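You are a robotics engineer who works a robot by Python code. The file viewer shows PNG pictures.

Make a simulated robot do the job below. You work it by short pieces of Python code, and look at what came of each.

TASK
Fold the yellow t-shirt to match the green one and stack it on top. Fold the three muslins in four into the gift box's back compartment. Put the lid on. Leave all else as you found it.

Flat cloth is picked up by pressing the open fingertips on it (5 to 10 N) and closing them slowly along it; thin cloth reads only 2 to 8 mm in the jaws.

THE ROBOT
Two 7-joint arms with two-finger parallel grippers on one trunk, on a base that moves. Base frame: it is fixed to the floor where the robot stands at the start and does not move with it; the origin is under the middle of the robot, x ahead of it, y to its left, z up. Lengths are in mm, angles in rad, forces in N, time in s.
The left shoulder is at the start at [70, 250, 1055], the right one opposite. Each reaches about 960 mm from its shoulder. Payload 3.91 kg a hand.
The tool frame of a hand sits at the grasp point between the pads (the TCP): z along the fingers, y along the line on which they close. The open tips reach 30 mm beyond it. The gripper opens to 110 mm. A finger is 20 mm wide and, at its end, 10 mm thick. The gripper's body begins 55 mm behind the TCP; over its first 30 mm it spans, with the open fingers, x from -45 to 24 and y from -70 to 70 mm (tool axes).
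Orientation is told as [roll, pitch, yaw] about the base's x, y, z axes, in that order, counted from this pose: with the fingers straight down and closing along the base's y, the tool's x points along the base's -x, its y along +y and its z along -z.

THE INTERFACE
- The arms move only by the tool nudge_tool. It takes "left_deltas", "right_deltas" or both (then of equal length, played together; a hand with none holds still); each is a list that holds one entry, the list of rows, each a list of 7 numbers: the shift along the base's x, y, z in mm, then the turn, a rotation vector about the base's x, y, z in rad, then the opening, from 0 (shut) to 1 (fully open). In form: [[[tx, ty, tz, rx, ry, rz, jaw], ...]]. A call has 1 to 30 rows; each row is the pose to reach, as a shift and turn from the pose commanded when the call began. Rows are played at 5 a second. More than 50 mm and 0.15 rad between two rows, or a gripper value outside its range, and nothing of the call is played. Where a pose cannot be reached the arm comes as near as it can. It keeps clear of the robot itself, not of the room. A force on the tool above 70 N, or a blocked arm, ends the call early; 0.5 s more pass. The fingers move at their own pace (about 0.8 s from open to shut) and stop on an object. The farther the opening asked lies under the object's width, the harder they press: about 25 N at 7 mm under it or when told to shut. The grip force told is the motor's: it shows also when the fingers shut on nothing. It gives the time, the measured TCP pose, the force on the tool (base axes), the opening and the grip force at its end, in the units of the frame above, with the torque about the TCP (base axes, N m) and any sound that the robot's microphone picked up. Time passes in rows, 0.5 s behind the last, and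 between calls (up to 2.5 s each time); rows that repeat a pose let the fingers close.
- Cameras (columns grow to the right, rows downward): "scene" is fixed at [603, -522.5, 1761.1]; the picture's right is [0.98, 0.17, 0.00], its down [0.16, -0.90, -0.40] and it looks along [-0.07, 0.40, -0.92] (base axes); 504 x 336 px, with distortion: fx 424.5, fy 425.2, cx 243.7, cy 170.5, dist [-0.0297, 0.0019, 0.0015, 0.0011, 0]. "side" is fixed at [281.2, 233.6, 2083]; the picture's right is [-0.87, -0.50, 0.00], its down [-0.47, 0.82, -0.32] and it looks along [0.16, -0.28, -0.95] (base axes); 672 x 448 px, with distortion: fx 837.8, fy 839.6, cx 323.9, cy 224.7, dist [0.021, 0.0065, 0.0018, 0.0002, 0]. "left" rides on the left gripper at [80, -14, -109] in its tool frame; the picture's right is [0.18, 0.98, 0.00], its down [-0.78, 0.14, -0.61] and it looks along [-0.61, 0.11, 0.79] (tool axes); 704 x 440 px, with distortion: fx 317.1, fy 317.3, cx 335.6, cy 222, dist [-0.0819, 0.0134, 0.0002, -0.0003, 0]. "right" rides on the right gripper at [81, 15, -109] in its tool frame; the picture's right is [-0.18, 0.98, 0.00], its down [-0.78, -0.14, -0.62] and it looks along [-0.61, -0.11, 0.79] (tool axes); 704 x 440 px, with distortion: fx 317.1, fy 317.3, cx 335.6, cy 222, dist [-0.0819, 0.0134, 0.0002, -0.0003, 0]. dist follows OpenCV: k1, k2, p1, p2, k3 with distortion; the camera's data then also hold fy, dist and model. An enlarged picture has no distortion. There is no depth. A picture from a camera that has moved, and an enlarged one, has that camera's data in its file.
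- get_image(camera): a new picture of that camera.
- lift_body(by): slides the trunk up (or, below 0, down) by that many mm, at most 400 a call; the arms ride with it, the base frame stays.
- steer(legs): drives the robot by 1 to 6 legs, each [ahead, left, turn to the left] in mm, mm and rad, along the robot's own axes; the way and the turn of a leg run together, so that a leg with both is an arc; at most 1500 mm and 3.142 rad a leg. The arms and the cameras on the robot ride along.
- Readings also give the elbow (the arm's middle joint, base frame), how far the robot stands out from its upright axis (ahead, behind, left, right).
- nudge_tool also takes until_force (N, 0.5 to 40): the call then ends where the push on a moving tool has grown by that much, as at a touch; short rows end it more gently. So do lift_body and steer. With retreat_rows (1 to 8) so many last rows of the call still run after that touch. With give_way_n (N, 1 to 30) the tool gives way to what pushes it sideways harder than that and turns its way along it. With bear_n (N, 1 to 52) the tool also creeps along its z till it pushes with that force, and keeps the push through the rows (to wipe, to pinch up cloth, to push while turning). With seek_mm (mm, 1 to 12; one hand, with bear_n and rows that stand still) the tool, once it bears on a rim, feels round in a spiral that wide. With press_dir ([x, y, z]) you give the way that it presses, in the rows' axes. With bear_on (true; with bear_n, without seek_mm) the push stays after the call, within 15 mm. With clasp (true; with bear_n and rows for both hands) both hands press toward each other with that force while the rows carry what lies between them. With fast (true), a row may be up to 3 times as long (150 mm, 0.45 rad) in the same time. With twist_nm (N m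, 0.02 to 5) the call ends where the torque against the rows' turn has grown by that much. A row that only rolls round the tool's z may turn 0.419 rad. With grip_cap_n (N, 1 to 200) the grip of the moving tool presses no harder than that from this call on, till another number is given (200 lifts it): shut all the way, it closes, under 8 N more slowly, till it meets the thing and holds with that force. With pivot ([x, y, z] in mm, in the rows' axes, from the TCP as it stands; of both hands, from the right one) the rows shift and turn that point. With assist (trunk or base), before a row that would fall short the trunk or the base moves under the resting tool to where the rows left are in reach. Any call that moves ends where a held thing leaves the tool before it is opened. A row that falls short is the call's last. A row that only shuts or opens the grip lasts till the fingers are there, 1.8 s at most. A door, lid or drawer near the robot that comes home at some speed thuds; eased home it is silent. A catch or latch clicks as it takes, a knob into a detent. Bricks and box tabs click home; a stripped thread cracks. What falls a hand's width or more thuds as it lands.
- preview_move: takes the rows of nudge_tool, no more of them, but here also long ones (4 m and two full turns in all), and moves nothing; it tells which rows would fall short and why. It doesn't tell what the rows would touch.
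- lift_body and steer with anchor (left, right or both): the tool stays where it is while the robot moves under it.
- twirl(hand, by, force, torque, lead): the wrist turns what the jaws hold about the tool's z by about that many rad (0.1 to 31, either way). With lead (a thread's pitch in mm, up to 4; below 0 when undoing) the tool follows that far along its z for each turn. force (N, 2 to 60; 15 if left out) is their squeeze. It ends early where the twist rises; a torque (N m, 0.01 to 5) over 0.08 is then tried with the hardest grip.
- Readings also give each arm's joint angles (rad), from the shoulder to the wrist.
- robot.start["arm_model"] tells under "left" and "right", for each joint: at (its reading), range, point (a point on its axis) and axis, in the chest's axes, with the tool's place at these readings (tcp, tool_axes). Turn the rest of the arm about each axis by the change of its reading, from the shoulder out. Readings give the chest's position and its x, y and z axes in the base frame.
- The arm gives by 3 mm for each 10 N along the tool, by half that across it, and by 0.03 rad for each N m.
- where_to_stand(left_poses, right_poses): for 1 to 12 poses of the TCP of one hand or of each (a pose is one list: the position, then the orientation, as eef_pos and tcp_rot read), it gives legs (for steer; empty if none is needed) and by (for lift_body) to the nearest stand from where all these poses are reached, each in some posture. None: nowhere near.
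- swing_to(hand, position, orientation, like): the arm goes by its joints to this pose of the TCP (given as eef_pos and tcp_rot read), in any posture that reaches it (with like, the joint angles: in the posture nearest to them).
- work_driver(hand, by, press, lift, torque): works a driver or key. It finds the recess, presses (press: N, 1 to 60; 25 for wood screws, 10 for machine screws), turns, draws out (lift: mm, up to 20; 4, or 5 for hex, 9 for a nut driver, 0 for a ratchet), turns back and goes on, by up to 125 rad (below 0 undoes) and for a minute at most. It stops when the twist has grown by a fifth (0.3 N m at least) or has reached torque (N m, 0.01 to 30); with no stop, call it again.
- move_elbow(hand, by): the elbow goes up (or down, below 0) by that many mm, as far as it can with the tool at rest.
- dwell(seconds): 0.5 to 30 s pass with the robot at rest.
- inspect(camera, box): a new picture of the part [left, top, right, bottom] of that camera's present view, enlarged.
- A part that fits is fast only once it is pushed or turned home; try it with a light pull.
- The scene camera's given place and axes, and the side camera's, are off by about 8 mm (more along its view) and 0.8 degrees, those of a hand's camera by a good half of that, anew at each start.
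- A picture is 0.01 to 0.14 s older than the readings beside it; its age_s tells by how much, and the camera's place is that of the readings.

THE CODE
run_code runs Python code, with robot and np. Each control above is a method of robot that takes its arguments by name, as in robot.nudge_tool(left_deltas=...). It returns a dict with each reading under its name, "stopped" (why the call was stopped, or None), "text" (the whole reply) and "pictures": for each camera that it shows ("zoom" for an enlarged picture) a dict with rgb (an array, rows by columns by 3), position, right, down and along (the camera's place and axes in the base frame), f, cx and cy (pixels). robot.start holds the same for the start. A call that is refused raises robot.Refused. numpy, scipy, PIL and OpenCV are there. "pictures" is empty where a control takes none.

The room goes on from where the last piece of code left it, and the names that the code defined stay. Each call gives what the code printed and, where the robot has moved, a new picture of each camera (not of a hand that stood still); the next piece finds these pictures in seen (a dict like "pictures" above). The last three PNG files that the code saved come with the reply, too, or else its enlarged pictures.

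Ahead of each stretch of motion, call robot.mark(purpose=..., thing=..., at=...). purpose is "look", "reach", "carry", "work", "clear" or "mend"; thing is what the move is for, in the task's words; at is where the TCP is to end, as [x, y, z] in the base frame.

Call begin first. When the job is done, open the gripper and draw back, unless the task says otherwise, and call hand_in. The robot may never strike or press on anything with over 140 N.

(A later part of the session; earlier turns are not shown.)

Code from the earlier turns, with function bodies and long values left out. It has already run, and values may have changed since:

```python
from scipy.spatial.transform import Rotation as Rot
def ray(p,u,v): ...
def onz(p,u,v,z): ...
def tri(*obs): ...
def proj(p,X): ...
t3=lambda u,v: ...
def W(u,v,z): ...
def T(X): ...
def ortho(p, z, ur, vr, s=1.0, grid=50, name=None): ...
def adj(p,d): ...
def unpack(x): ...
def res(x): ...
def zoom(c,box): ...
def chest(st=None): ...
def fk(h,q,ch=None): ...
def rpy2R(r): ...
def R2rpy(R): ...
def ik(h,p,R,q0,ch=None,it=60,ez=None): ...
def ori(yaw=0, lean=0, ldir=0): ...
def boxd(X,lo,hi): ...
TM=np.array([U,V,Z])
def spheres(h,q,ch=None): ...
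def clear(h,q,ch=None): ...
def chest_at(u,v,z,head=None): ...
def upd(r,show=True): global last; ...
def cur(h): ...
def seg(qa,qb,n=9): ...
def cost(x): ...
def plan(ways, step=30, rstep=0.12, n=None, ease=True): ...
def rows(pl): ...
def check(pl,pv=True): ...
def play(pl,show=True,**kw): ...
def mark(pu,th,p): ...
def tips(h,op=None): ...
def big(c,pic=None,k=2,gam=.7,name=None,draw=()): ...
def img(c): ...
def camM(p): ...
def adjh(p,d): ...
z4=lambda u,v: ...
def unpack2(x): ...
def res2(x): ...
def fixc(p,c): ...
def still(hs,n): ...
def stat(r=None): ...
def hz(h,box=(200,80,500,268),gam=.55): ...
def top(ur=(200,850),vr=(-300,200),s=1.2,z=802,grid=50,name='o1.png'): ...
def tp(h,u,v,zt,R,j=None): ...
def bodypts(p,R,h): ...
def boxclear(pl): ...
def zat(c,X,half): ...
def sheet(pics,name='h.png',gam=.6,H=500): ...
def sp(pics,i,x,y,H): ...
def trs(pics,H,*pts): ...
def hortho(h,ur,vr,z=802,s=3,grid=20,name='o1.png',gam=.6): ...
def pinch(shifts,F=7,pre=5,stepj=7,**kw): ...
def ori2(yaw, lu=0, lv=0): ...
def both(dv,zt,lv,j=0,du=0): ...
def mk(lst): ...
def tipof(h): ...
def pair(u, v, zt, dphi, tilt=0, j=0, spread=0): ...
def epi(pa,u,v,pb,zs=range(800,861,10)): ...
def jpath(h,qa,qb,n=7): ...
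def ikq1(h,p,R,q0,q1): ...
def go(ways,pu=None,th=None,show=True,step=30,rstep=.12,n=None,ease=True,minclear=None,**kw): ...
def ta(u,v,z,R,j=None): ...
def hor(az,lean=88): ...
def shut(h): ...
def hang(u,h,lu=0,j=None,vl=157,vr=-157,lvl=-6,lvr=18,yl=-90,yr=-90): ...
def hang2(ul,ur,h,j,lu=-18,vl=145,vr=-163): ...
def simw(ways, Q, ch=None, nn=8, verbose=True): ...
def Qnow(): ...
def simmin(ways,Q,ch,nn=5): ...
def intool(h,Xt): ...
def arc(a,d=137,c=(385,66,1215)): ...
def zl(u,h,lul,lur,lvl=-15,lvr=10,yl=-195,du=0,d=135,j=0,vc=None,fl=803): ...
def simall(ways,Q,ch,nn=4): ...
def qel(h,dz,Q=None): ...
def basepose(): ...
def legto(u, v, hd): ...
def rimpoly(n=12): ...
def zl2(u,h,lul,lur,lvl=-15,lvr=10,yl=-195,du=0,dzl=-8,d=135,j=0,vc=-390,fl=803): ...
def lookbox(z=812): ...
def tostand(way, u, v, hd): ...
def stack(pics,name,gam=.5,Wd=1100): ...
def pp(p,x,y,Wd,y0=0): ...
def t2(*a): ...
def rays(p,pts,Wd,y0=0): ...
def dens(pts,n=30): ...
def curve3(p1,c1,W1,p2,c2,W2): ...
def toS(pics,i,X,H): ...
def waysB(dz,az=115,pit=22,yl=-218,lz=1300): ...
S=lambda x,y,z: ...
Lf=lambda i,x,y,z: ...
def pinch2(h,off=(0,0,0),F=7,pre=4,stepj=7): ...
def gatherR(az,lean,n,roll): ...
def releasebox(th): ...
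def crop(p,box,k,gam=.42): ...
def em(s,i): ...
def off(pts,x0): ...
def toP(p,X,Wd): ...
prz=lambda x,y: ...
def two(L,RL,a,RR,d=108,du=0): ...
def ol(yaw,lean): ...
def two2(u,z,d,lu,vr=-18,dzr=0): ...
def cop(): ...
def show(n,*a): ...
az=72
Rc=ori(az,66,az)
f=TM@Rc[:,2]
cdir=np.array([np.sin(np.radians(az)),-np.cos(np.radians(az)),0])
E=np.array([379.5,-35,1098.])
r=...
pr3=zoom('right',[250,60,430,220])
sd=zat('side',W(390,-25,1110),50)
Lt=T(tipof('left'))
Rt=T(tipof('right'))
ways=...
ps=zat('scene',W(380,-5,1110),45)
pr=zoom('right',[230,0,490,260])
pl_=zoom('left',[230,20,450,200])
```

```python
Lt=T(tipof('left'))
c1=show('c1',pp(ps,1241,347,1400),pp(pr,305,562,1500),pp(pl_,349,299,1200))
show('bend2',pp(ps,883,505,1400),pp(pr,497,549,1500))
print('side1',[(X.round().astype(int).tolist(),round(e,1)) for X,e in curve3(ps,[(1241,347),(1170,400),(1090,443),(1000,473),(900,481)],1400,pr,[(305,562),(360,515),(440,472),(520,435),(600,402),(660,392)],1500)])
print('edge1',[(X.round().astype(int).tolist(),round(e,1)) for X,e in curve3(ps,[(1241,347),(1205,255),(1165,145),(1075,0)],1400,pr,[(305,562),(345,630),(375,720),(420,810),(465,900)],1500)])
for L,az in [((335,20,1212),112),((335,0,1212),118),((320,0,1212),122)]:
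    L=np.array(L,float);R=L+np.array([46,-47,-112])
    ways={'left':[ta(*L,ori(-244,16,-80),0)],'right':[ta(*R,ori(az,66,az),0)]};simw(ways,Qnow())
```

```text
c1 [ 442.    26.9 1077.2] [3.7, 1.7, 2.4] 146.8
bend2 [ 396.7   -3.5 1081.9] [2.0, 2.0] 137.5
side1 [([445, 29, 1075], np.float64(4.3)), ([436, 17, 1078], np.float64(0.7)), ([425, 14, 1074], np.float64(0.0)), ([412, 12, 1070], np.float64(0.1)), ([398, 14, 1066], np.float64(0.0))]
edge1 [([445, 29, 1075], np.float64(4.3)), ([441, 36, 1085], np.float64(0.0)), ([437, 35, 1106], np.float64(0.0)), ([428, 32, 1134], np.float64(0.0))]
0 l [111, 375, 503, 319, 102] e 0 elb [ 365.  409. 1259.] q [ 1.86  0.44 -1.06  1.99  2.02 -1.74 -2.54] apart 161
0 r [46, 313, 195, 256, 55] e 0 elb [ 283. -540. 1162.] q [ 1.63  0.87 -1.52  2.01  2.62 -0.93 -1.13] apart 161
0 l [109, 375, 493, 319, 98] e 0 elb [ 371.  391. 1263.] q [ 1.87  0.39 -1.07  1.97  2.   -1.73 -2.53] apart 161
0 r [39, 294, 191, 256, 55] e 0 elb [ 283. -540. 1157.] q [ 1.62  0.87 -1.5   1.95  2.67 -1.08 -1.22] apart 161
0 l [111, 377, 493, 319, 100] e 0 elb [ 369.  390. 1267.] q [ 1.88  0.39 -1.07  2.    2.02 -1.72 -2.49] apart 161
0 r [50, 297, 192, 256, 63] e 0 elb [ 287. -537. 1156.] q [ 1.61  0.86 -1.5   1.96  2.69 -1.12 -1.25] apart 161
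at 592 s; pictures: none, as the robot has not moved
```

```python
L=np.array([325,5,1212.]);R=L+np.array([16,-70,-106])
ways={'left':[ta(*L,ori(-258,28,-85),0)],'right':[ta(*R,ori(112,60,112),0)]};simw(ways,Qnow())
go(ways,'work','teal muslin',step=12,rstep=.08)
ps=zat('scene',W(345,-40,1110),45);pr=zoom('right',[200,0,460,260]);pl_=zoom('left',[230,20,450,200])
stack([ps],'o1.png',gam=.5,Wd=1400);stack([pr],'o2.png',gam=.5,Wd=1500);stack([pl_],'o3.png',gam=.5,Wd=1200)
```

```text
0 l [95, 379, 506, 310, 93] e 0 elb [ 368.  425. 1221.] q [ 1.75  0.48 -0.96  2.08  1.96 -1.6  -2.75] apart 163
0 r [87, 357, 202, 264, 104] e 0 elb [ 243. -570. 1186.] q [ 1.75  0.99 -1.58  2.14  2.59 -0.97 -1.06] apart 163
 chk left 7 rows {'shelf': 95, 'wall': 371, 'box': 506, 'table': 310, 'lid': 93} err 0.0 q [ 1.75  0.48 -0.96  2.08  1.96 -1.6  -2.75]
 chk right 7 rows {'shelf': 87, 'wall': 357, 'box': 200, 'table': 261, 'lid': 101} err 0.0 q [ 1.75  0.99 -1.57  2.14  2.59 -0.97 -1.05]
 arms apart 162
 pv: every row is in reach
L uvz [ 323.7   18.8 1238.8] z [ 0.04 -0.47 -0.88] x [ 0.2  -0.86  0.46] F [ 1.1 -0.2 -1.1] op 2.3 g 24.8 
   q [ 1.76  0.48 -0.96  2.08  1.97 -1.59 -2.75] elb [ 367.  425. 1224.] [97, 383, 508, 310, 94]
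R uvz [ 350.2  -89.8 1122.1] z [-0.33  0.8  -0.5 ] x [ 0.19 -0.46 -0.87] F [-1.2  0.4  0.2] op 1.5 g 25.0 
   q [ 1.77  1.   -1.58  2.15  2.6  -0.97 -1.05] elb [ 240. -571. 1188.] [91, 362, 212, 282, 110]
chest [ -53.    5. 1143.] t 596.0
at 596 s; pictures: scene, right, left, side, o1.png, o2.png, o3.png
```

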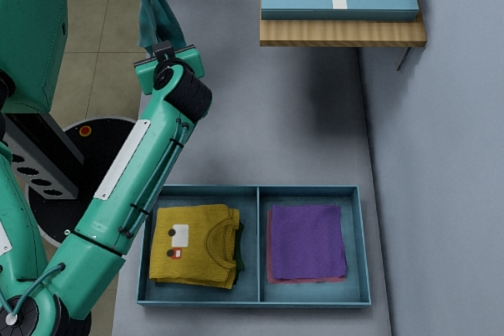

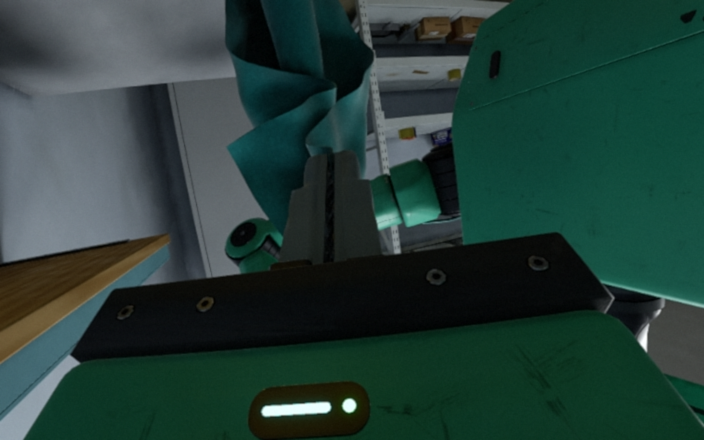

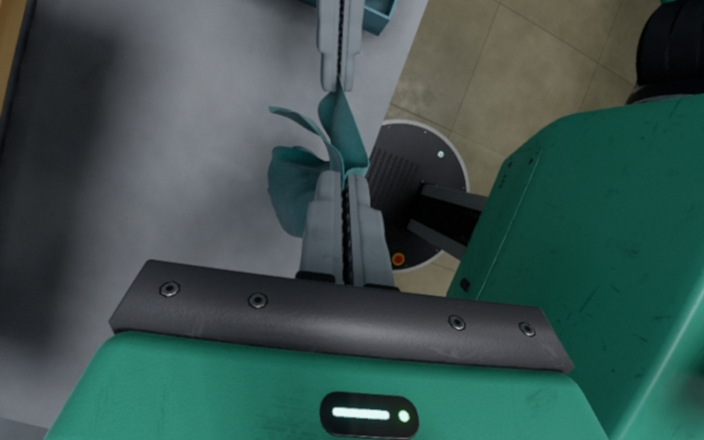

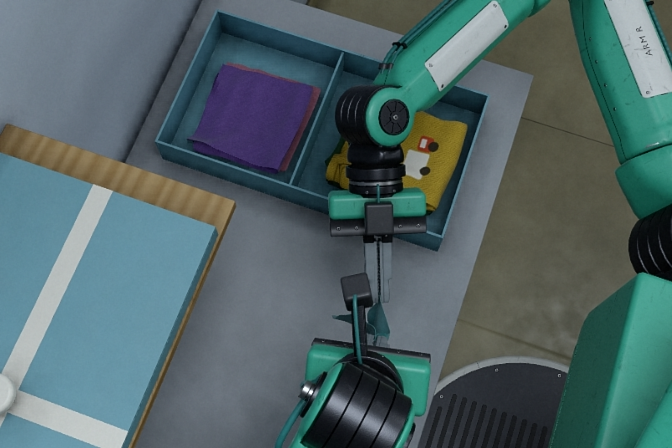

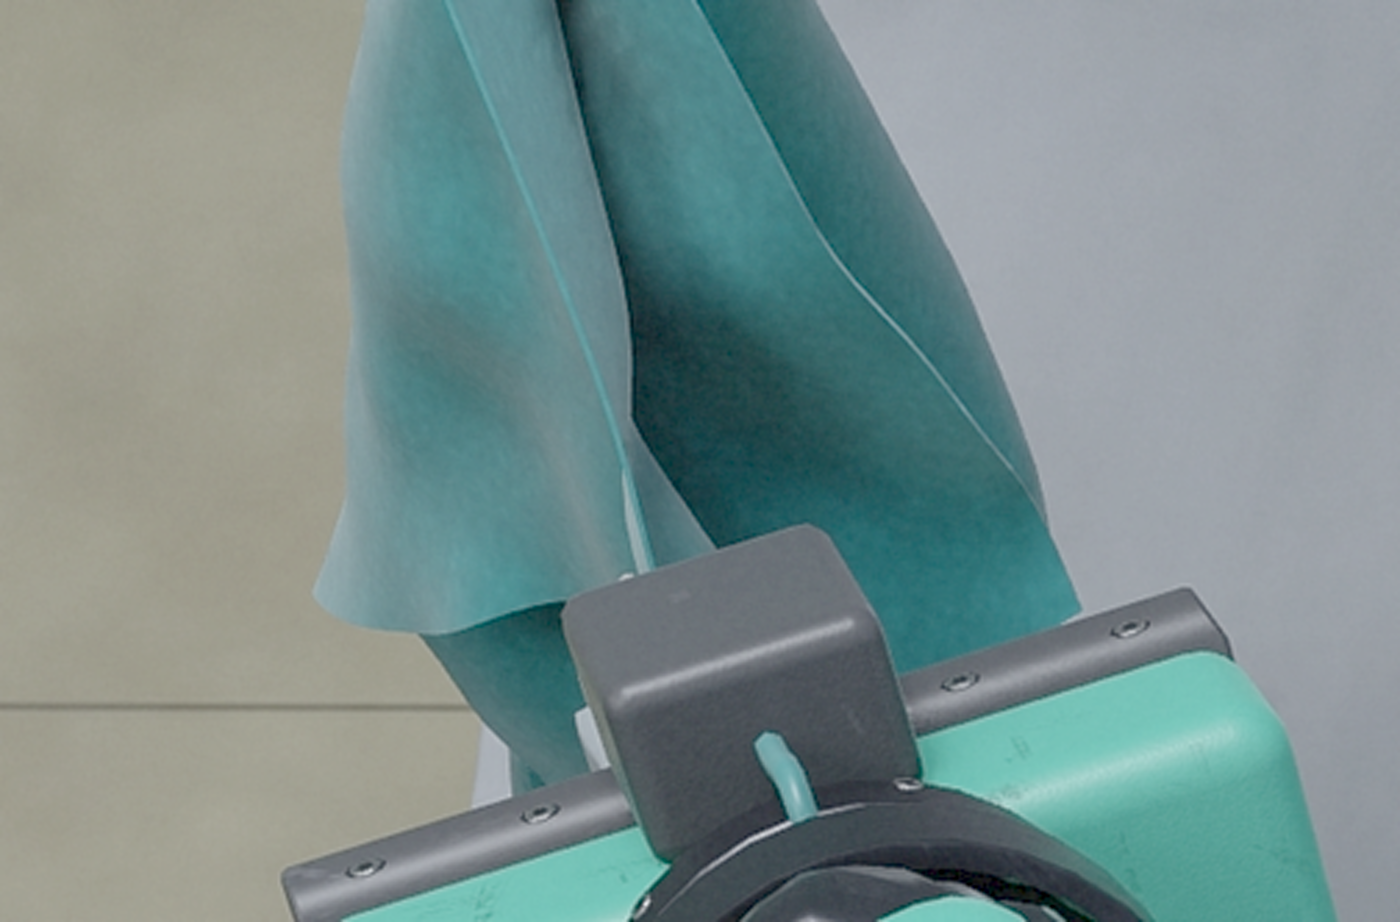

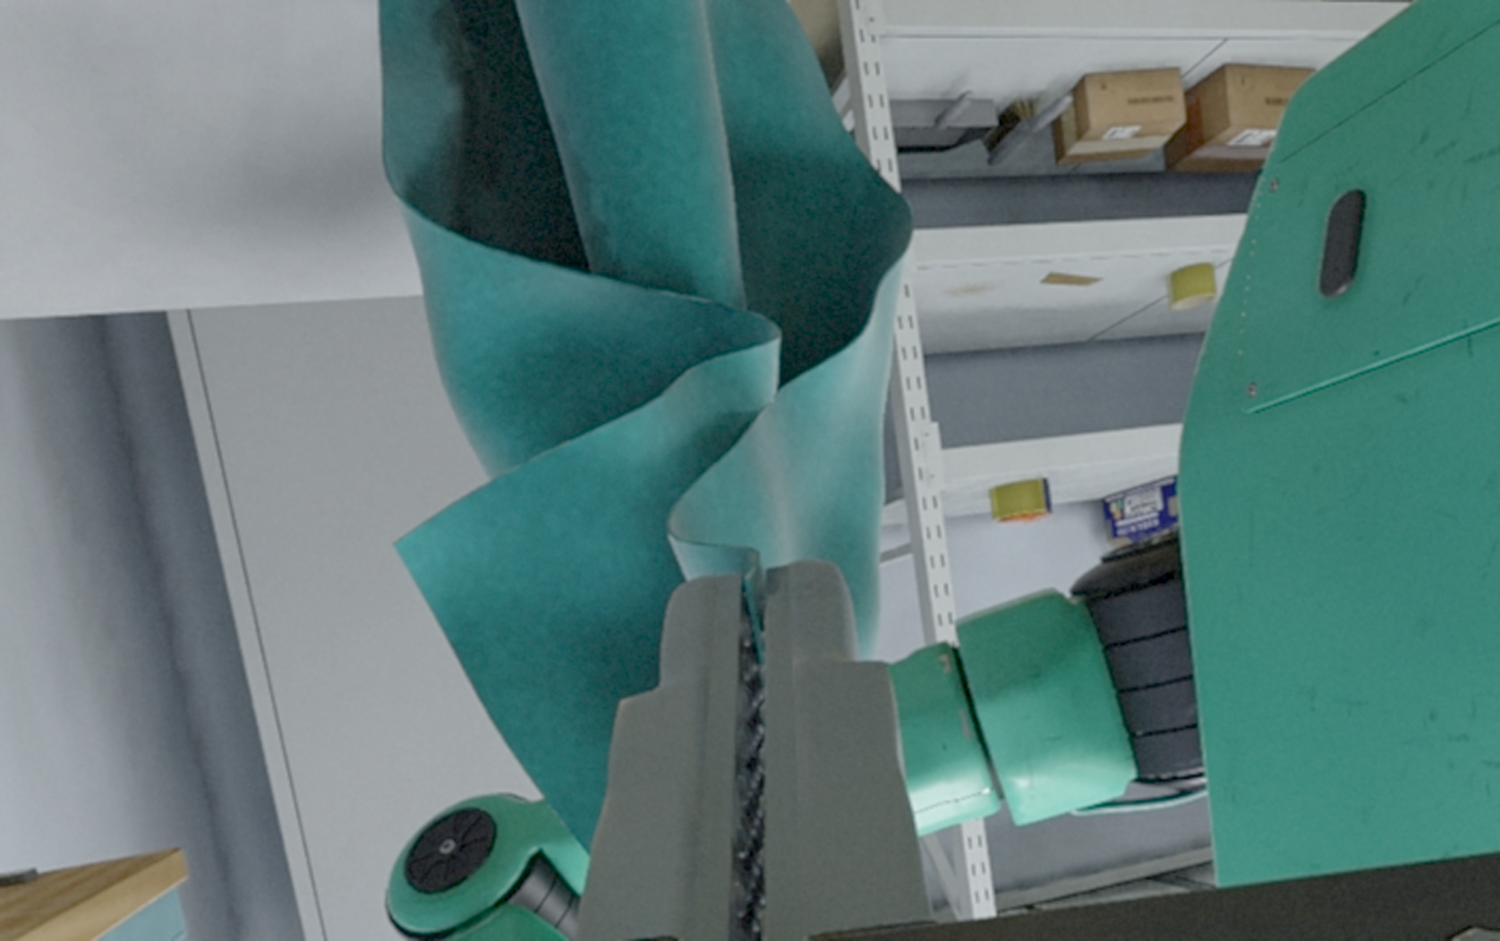

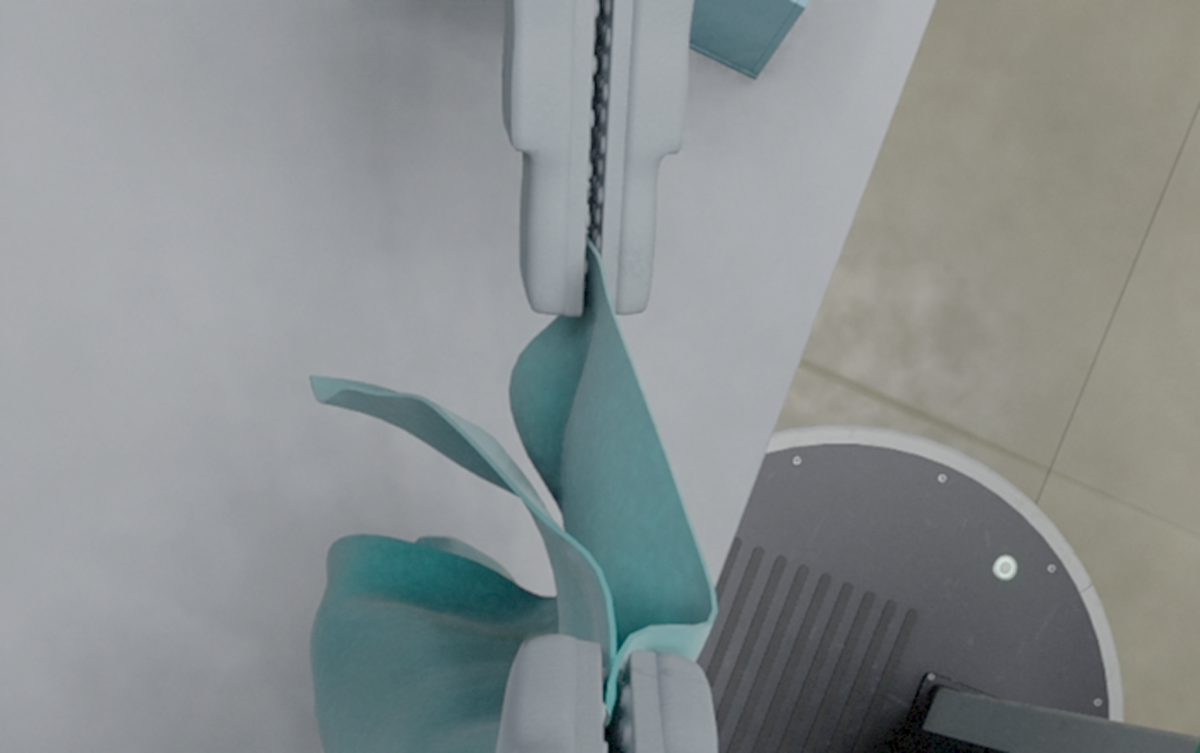

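```python
Lt=T(tipof('left'))
c1=show('c1',pp(ps,1081,610,1400),pp(pr,395,543,1500),pp(pl_,310,376,1200))
print('side1',[(X.round().astype(int).tolist(),round(e,1)) for X,e in curve3(pr,[(395,543),(450,508),(520,467),(600,428)],1500,pl_,[(310,376),(370,385),(420,397),(470,428),(510,460),(560,520)],1200)])
print('edge1',[(X.round().astype(int).tolist(),round(e,1)) for X,e in curve3(ps,[(1081,610),(1035,500),(920,350),(830,250),(695,0)],1400,pr,[(395,543),(450,640),(500,730),(560,820),(590,860)],1500)])
for az in (122,130,138):
    ways={'left':[(*cur('left'),0)],'right':[ta(366,-50,1100,ori(az,64,az),0)]};simw(ways,Qnow())
```

```text
c1 [ 386.4  -38.2 1084.2] [2.6, 1.4, 2.4] 148.5
side1 [([387, -37, 1086], np.float64(2.7)), ([378, -40, 1082], np.float64(0.0)), ([367, -42, 1077], np.float64(0.1)), ([354, -43, 1073], np.float64(0.0))]
edge1 [([389, -41, 1086], np.float64(2.5)), ([383, -30, 1094], np.float64(0.0)), ([373, -32, 1124], np.float64(0.0)), ([364, -30, 1139], np.float64(2.0)), ([345, 4, 1147], np.float64(16.8))]
0 l [96, 382, 507, 310, 94] e 0 elb [ 367.  425. 1222.] q [ 1.76  0.48 -0.96  2.07  1.97 -1.59 -2.76] apart 176
0 r [49, 299, 197, 262, 64] e 0 elb [ 285. -537. 1169.] q [ 1.67  0.87 -1.55  1.96  2.69 -1.13 -1.25] apart 176
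0 l [96, 382, 507, 310, 94] e 0 elb [ 367.  425. 1222.] q [ 1.76  0.48 -0.96  2.07  1.97 -1.59 -2.76] apart 170
0 r [42, 277, 200, 262, 56] e 0 elb [ 304. -519. 1168.] q [ 1.65  0.8  -1.53  1.88  2.72 -1.26 -1.32] apart 170
0 l [96, 382, 507, 310, 94] e 0 elb [ 367.  425. 1222.] q [ 1.76  0.48 -0.96  2.07  1.97 -1.59 -2.76] apart 163
0 r [22, 257, 205, 262, 52] e 0 elb [ 321. -498. 1166.] q [ 1.64  0.73 -1.53  1.81  2.74 -1.39 -1.39] apart 163
at 596 s; pictures: none, as the robot has not moved
```

```python
az=128;Rc=ori(az,64,az);f=TM@Rc[:,2];cdir=np.array([np.sin(np.radians(az)),-np.cos(np.radians(az)),0])
P0=np.array([364,-50,1099.])
go({'right':[ta(354,-60,1103,ori(120,62,120),0),ta(*P0,Rc,0)]},'work','teal muslin',step=9,rstep=.06,show=False)
pl={'right':[ta(*P0,Rc,13),ta(*P0,Rc,14),ta(*(P0-f*6),Rc,14),ta(*(P0-f*14),Rc,14),ta(*(P0-f*24+cdir*3),Rc,20),ta(*(P0-f*34+cdir*8),Rc,30),ta(*(P0-f*40+cdir*12),Rc,36)]}
t=check(pl);mark('reach','teal muslin',pl['right'][-1][0]);play(pl)
ps=zat('scene',W(355,-40,1110),36);pr=zoom('right',[230,20,450,230]);pl_=zoom('left',[240,40,420,190])
stack([ps],'o1.png',gam=.5,Wd=1400);stack([pr],'o2.png',gam=.5,Wd=1500);stack([pl_],'o3.png',gam=.5,Wd=1200)
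```

```text
chk right 6 rows {'shelf': 47, 'wall': 284, 'box': 198, 'table': 261, 'lid': 60} err 0.0 q [ 1.66  0.82 -1.54  1.91  2.71 -1.22 -1.31]
 arms apart 174
 pv: every row is in reach
 chk right 7 rows {'shelf': 13, 'wall': 252, 'box': 198, 'table': 261, 'lid': 41} err 0.0 q [ 1.57  0.81 -1.39  1.81  2.67 -1.35 -1.26]
 arms apart 174
 pv: every row is in reach
L uvz [ 323.8   19.2 1238.7] z [ 0.04 -0.47 -0.88] x [ 0.2  -0.86  0.46] F [ 1.   0.  -0.9] op 2.3 g 25.0 
   q [ 1.77  0.48 -0.96  2.08  1.98 -1.59 -2.75] elb [ 366.  425. 1224.] [96, 382, 508, 309, 94]
R uvz [ 411.7  -91.8 1130.5] z [-0.55  0.71 -0.44] x [ 0.27 -0.34 -0.9 ] F [-1.1  0.4  0.5] op 35.7 g 0.0 
   q [ 1.55  0.81 -1.35  1.81  2.65 -1.36 -1.24] elb [ 302. -521. 1141.] [17, 256, 200, 271, 44]
chest [ -53.    5. 1141.] t 601.7
at 602 s; pictures: scene, right, side, o1.png, o2.png, o3.png
```

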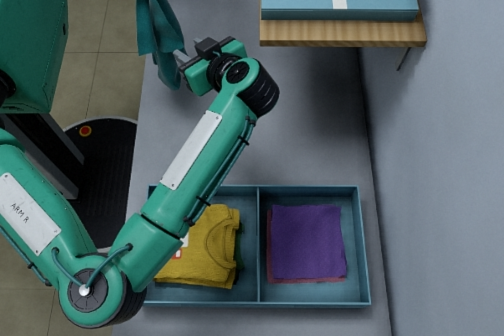

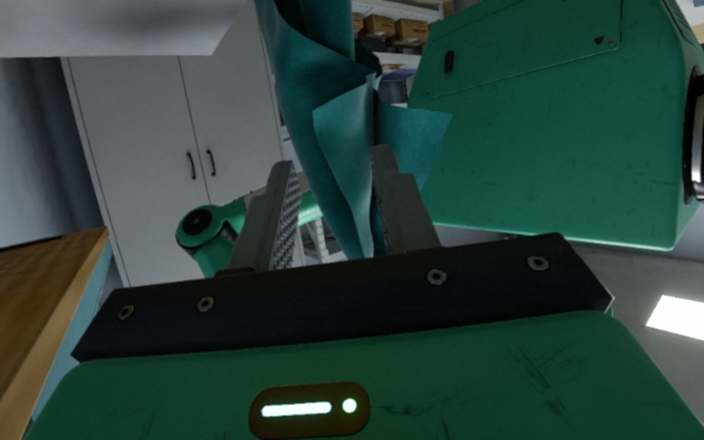

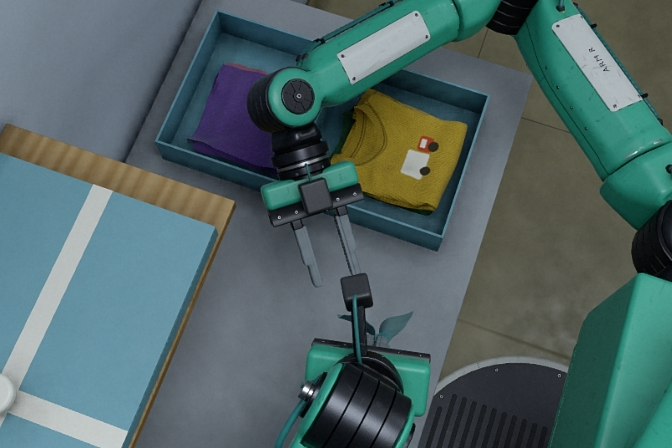

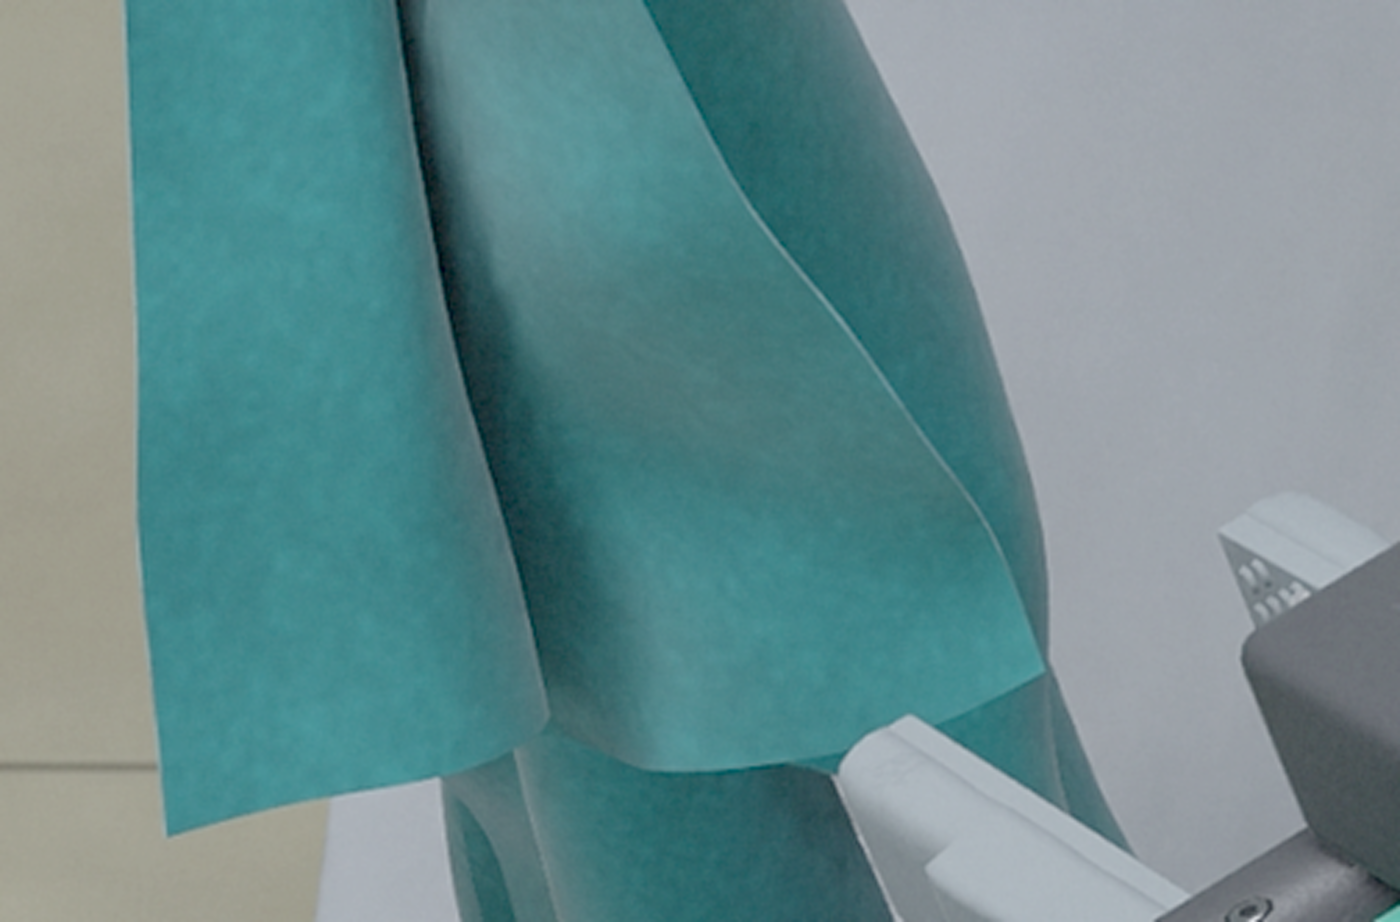

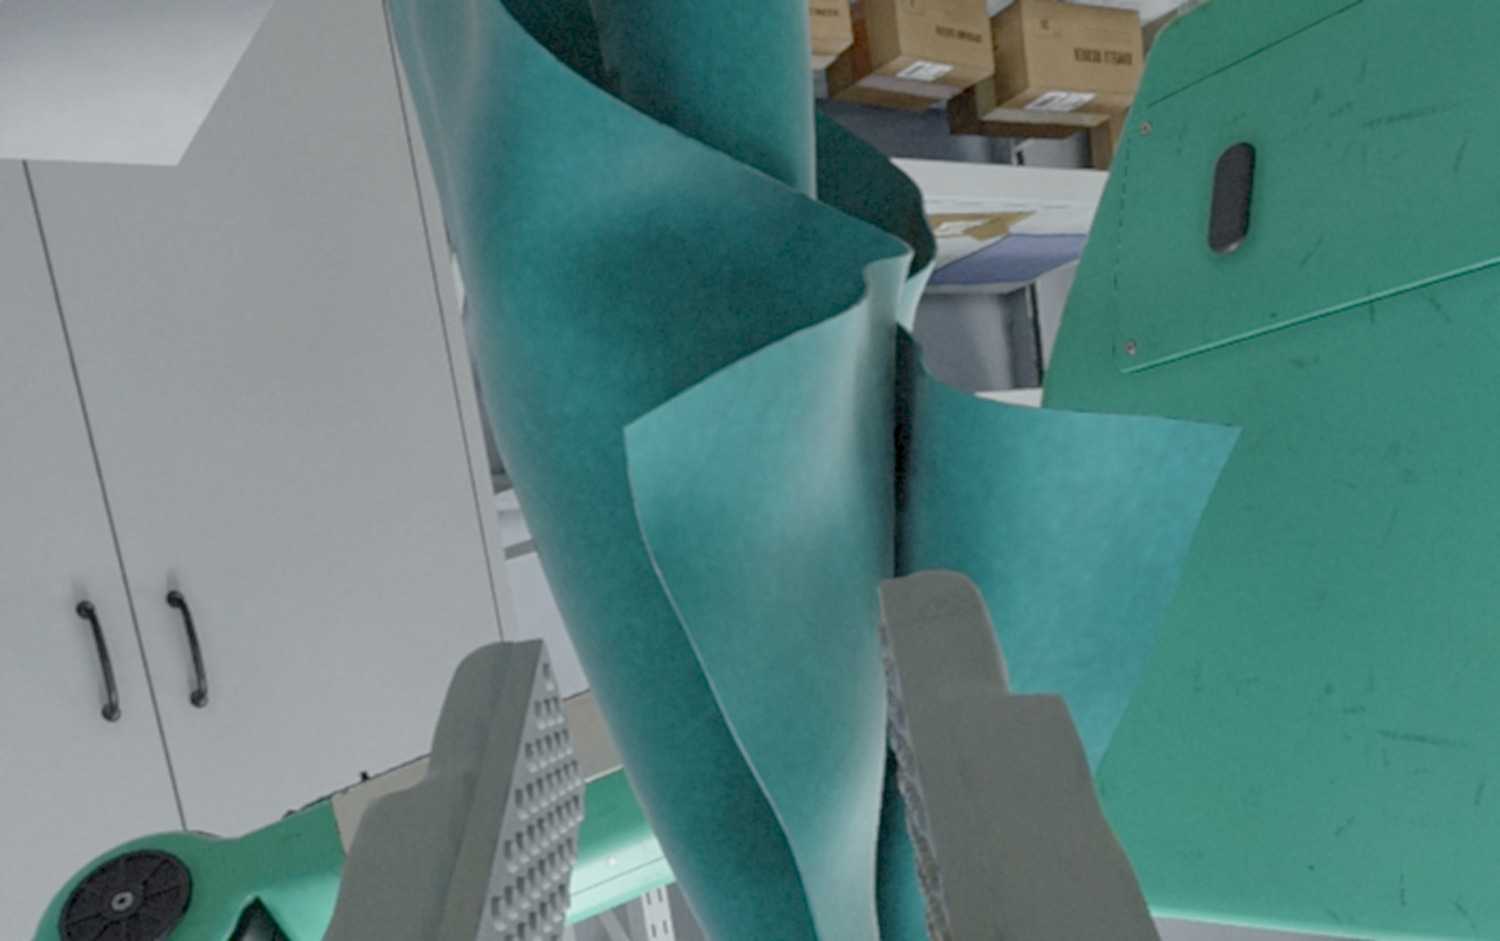

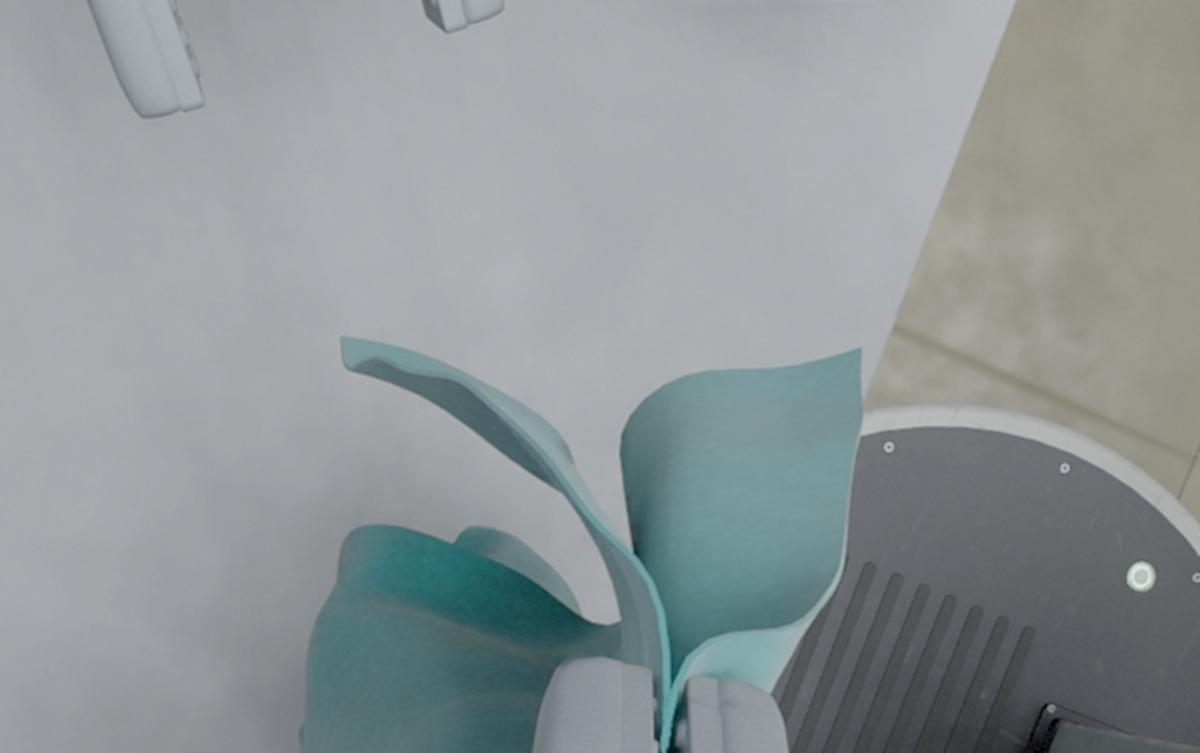

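```python
Lt=T(tipof('left'))
c1=show('c1',pp(ps,1046,670,1400),pp(pr,624,428,1500),pp(pl_,341,336,1200))
c2=show('c2',pp(ps,167,835,1400),pp(pr,1241,427,1500),pp(pl_,862,348,1200))
def cv(n,*a): print(n,[(X.round().astype(int).tolist(),round(float(e),1)) for X,e in curve3(*a)])
cv('side1',ps,[(1046,670),(950,718),(820,755),(700,771),(630,762),(560,728)],1400,pr,[(624,428),(700,380),(780,343),(850,310),(866,290),(866,265),(905,252)],1500)
cv('side2',ps,[(167,835),(300,803),(430,778),(510,750),(548,718)],1400,pr,[(1241,427),(1150,417),(1050,408),(960,392),(925,370),(912,335),(897,322)],1500)
cv('edge1',ps,[(1046,670),(1020,600),(985,515),(900,400),(760,220),(645,0)],1400,pr,[(624,428),(632,490),(650,560),(700,670),(750,770),(790,845),(815,940)],1500)
cv('edge2',ps,[(167,835),(150,680),(138,500),(135,300),(126,0)],1400,pr,[(1241,427),(1200,520),(1160,630),(1125,720),(1098,775),(1040,920)],1500)
print(Lt,np.linalg.norm(c1-c2))
```

```text
c1 [ 382.3  -40.9 1083.3] [2.9, 2.5, 4.4] 148.5
c2 [ 294.9  -70.4 1094.2] [2.9, 3.1, 4.1] 143.3
side1 [([385, -44, 1085], 0.0), ([375, -46, 1080], 0.1), ([360, -47, 1076], 0.0), ([346, -45, 1071], 0.0), ([337, -38, 1063], 0.0), ([328, -31, 1060], 0.0)]
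side2 [([297, -72, 1093], 3.6), ([310, -68, 1093], 0.0), ([323, -62, 1090], 0.0), ([330, -57, 1088], 0.0), ([333, -50, 1085], 0.0)]
edge1 [([385, -44, 1085], 1.0), ([383, -37, 1088], 0.0), ([380, -32, 1096], 0.0), ([369, -15, 1093], 0.0), ([351, 16, 1086], 0.0), ([355, -24, 1160], 0.0)]
edge2 [([297, -72, 1093], 3.6), ([297, -61, 1104], 0.0), ([299, -53, 1121], 0.0), ([302, -43, 1140], 0.0), ([305, -29, 1165], 0.0)]
[ 324.86    5.22 1212.2 ] 92.88605923388077
at 602 s; pictures: none, as the robot has not moved
```

```python
C1=np.array([383,-42,1084.]);C2=np.array([296,-71,1094.]);Mc=(C1+C2)/2
cy=(C1-C2)/np.linalg.norm(C1-C2)
R0=ori(108,63,108);R0t=TM@R0;sg=np.sign(R0t[:,1]@cy)
yy=cy*sg;zz=R0t[:,2]-yy*(R0t[:,2]@yy);zz/=np.linalg.norm(zz);xx=np.cross(yy,zz)
Rg=TM.T@np.c_[xx,yy,zz];f=zz;print(xx,yy,zz)
G=Mc-6*xx
ways={'right':[ta(372,-82,1112,ori(118,63,118),70),ta(*(G-f*30),Rg,108),ta(*(G-f*6),Rg,108)]}
go(ways,'reach','teal muslin',step=14,rstep=.09)
pl_=zoom('left',[220,30,460,190]);pr=zoom('right',[170,40,530,270]);stack([pl_],'o1.png',gam=.5,Wd=1300);stack([pr],'o2.png',gam=.5,Wd=1400)
print(intool('right',C1),intool('right',C2))
```

```text
[ 0.05 -0.46 -0.89] [-0.94 -0.31  0.11] [-0.33  0.83 -0.45]
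 chk right 7 rows {'shelf': 22, 'wall': 264, 'box': 194, 'table': 263, 'lid': 51} err 0.0 q [ 1.58  0.99 -1.43  2.14  2.54 -0.97 -0.91]
 arms apart 193
 pv: every row is in reach
L uvz [ 324.    19.2 1238.6] z [ 0.04 -0.47 -0.88] x [ 0.2  -0.86  0.46] F [ 1.1  0.  -0.6] op 2.3 g 25.1 
   q [ 1.77  0.48 -0.96  2.08  1.98 -1.6  -2.75] elb [ 366.  425. 1223.] [97, 382, 508, 309, 94]
R uvz [ 351.1  -84.4 1110.3] z [-0.33  0.83 -0.45] x [ 0.05 -0.46 -0.89] F [-1.2  0.3  0.5] op 107.9 g 0.0 
   q [ 1.59  0.99 -1.43  2.15  2.54 -0.97 -0.9 ] elb [ 245. -570. 1149.] [90, 360, 196, 265, 106]
chest [ -53.    5. 1141.] t 604.4
[  5.4 -46.3  36.5] [ 5.2 45.9 36.7]
at 605 s; pictures: scene, right, side, o1.png, o2.png
```

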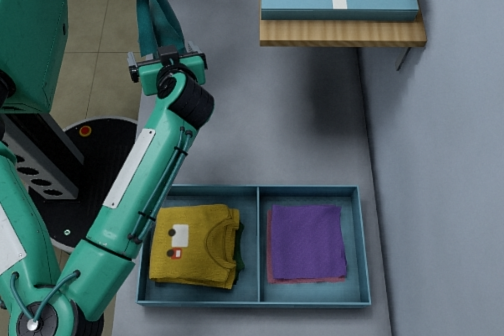

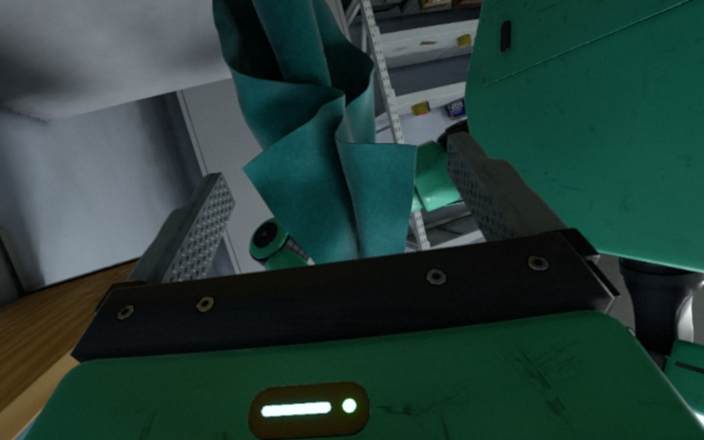

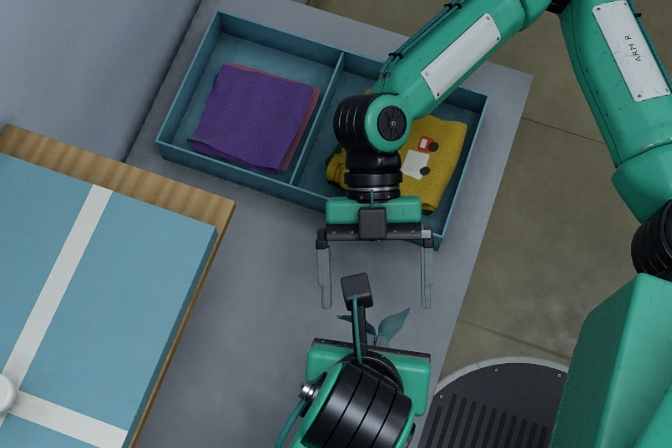

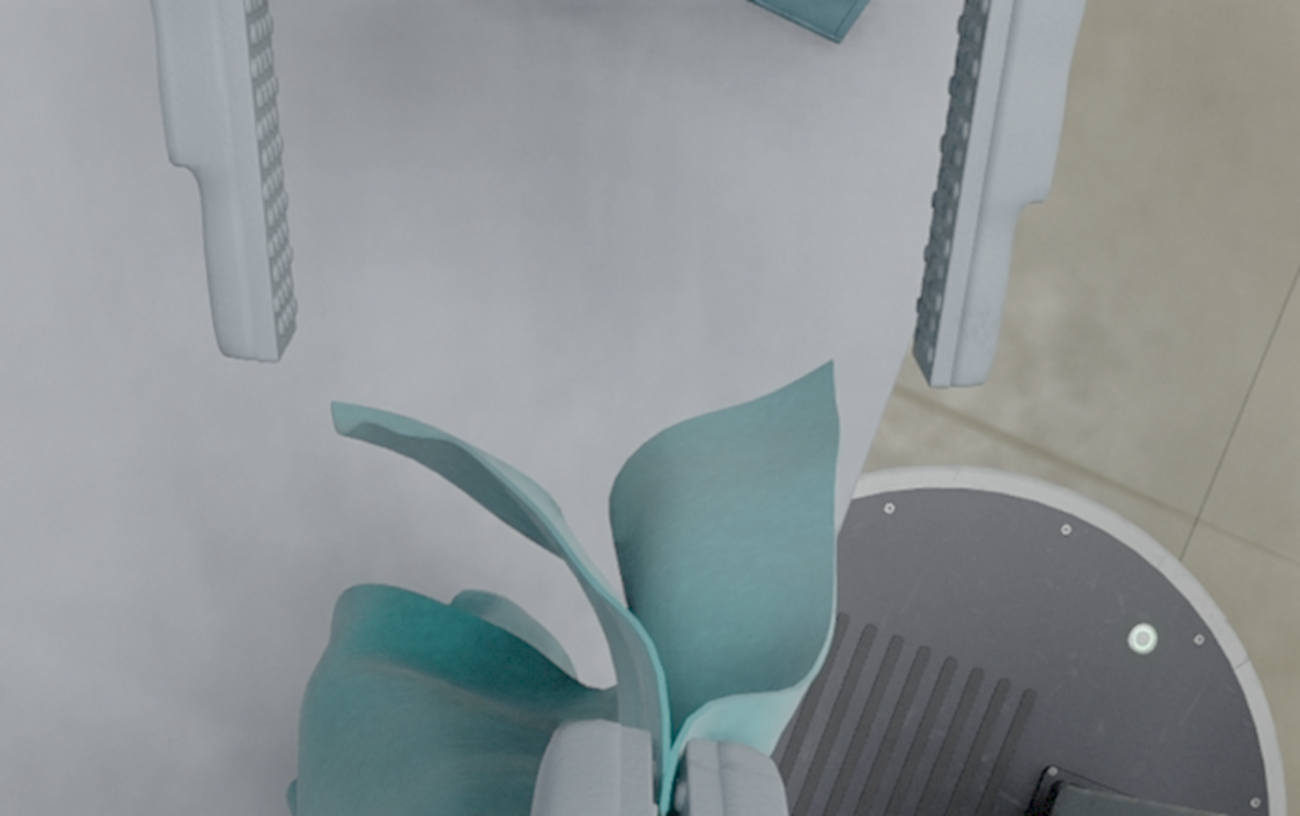

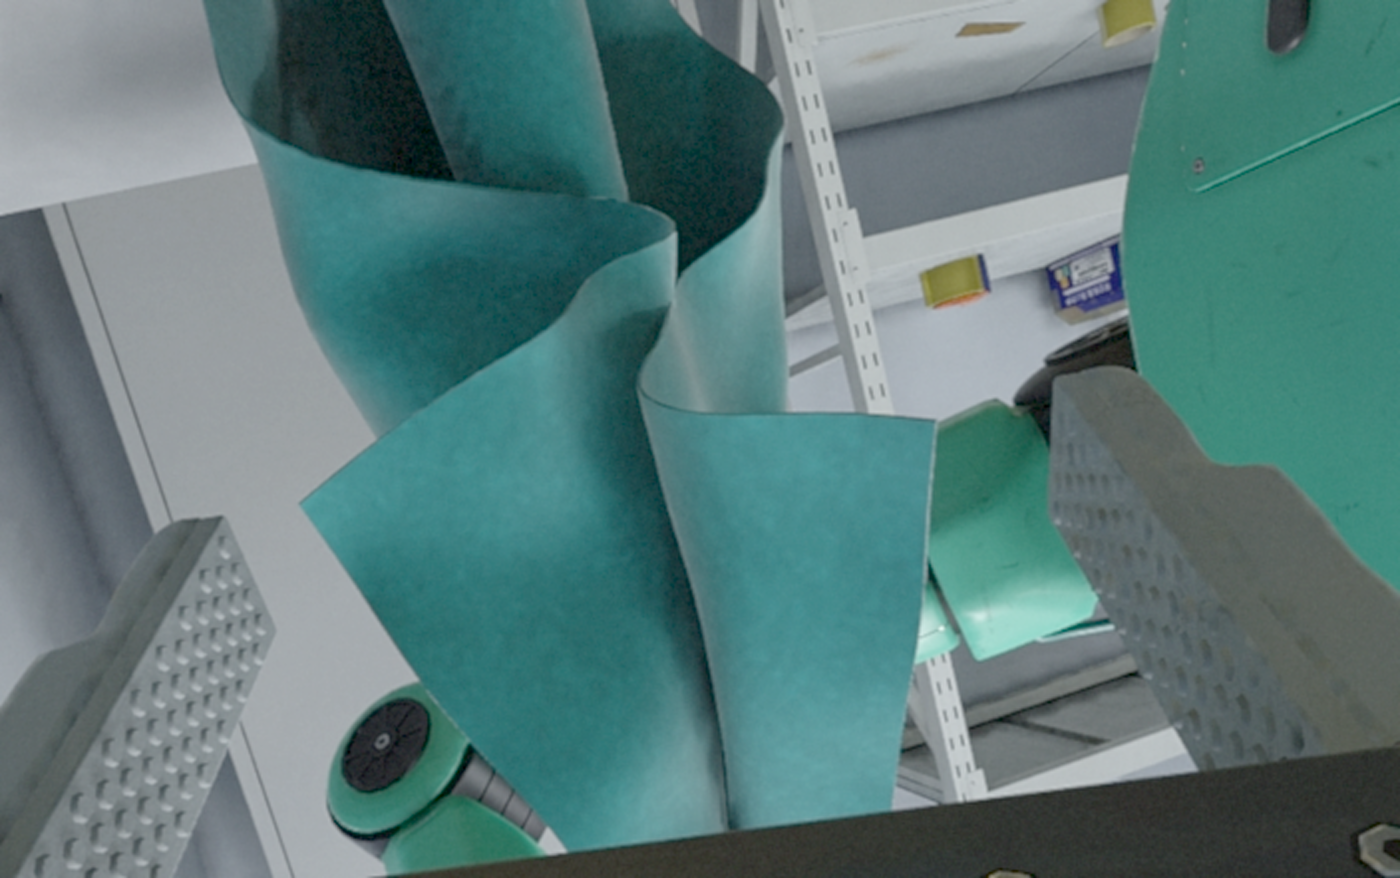

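```python
def it(n,l,r):
    X,e=t2(pp(pl_,*l,1300),pp(pr,*r,1400));print(n,X,e,intool('right',X));return X
C1=it('c1',(331,402),(299,503));C2=it('c2',(833,360),(936,420))
it('tip+u cam side',(297,325),(222,517));it('tip-u cam side',(914,345),(1053,378))
it('tip+u far',(279,361),(275,628));it('tip-u far',(932,386),(1050,518))
it('root2',(610,495),(640,385))
```

```text
c1 [ 380.7  -40.4 1083.4] [1.8, 1.8] [  5.1 -44.7  38.8]
c2 [ 302.   -75.5 1096.6] [2.8, 2.8] [ 5.3 42.  29.8]
tip+u cam side [ 390.1  -50.5 1083.3] [1.8, 1.8] [ 10.4 -50.4  27.4]
tip-u cam side [ 289.3  -83.  1095.8] [3.2, 3.2] [ 8.8 56.2 28.2]
tip+u far [ 389.   -41.4 1098.9] [1.6, 1.6] [ -7.7 -50.6  28.2]
tip-u far [ 287.8  -73.2 1113.1] [2.8, 2.8] [-11.1  56.4  29. ]
root2 [ 329.2  -43.2 1080.1] [2.4, 2.4] [ 6.5  4.3 55.1]
at 605 s; pictures: none, as the robot has not moved
```

```python
pR,RR=cur('right');cal=np.array([0,3,-1.8])
tc1=intool('right',C1)-cal;tc2=intool('right',C2)-cal
Mw=pR+RR@((tc1+tc2)/2)
Rg=RR@Rot.from_rotvec([np.radians(5.5),0,0]).as_matrix()
w1=Rg.T@(RR@(tc1-tc2));
if abs(w1[2])>8: Rg=RR@Rot.from_rotvec([-np.radians(5.5),0,0]).as_matrix();w1=Rg.T@(RR@(tc1-tc2))
print('corner diff in new tool frame',w1)
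def at(back,j,x=6): return (Mw-Rg@np.array([x,0,8+back]),Rg,j)
pl=plan({'right':[at(0,102)]},step=10)
pl['right']+=[at(0,94),at(0,87),at(3,80),at(8,72),at(13,63),at(17,54),at(20,46),at(20,46)]
t=check(pl);mark('reach','teal muslin',pl['right'][-1][0]);play(pl)
pl_=zoom('left',[250,40,440,170]);pr=zoom('right',[220,60,470,250]);stack([pl_],'o1.png',gam=.5,Wd=1300);stack([pr],'o2.png',gam=.5,Wd=1400)
```

```text
corner diff in new tool frame [ -0.2  -87.16   0.65]
 chk right 12 rows {'shelf': 77, 'wall': 335, 'box': 186, 'table': 250, 'lid': 90} err 0.0 q [ 1.57  0.93 -1.43  2.08  2.59 -1.05 -0.95]
 arms apart 181
 pv: every row is in reach
L uvz [ 323.9   19.1 1238.7] z [ 0.04 -0.47 -0.88] x [ 0.2  -0.86  0.46] F [ 1.2  0.2 -0.8] op 2.3 g 24.4 
   q [ 1.76  0.48 -0.96  2.08  1.98 -1.59 -2.75] elb [ 366.  426. 1224.] [97, 383, 508, 310, 94]
R uvz [ 355.2  -75.1 1106.5] z [-0.42  0.8  -0.43] x [ 0.05 -0.46 -0.89] F [-1.1  0.5  0.1] op 46.0 g 0.1 
   q [ 1.57  0.93 -1.43  2.09  2.59 -1.04 -0.94] elb [ 266. -555. 1144.] [80, 339, 193, 260, 92]
chest [ -53.    5. 1142.] t 608.0
at 608 s; pictures: scene, right, side, o1.png, o2.png
```

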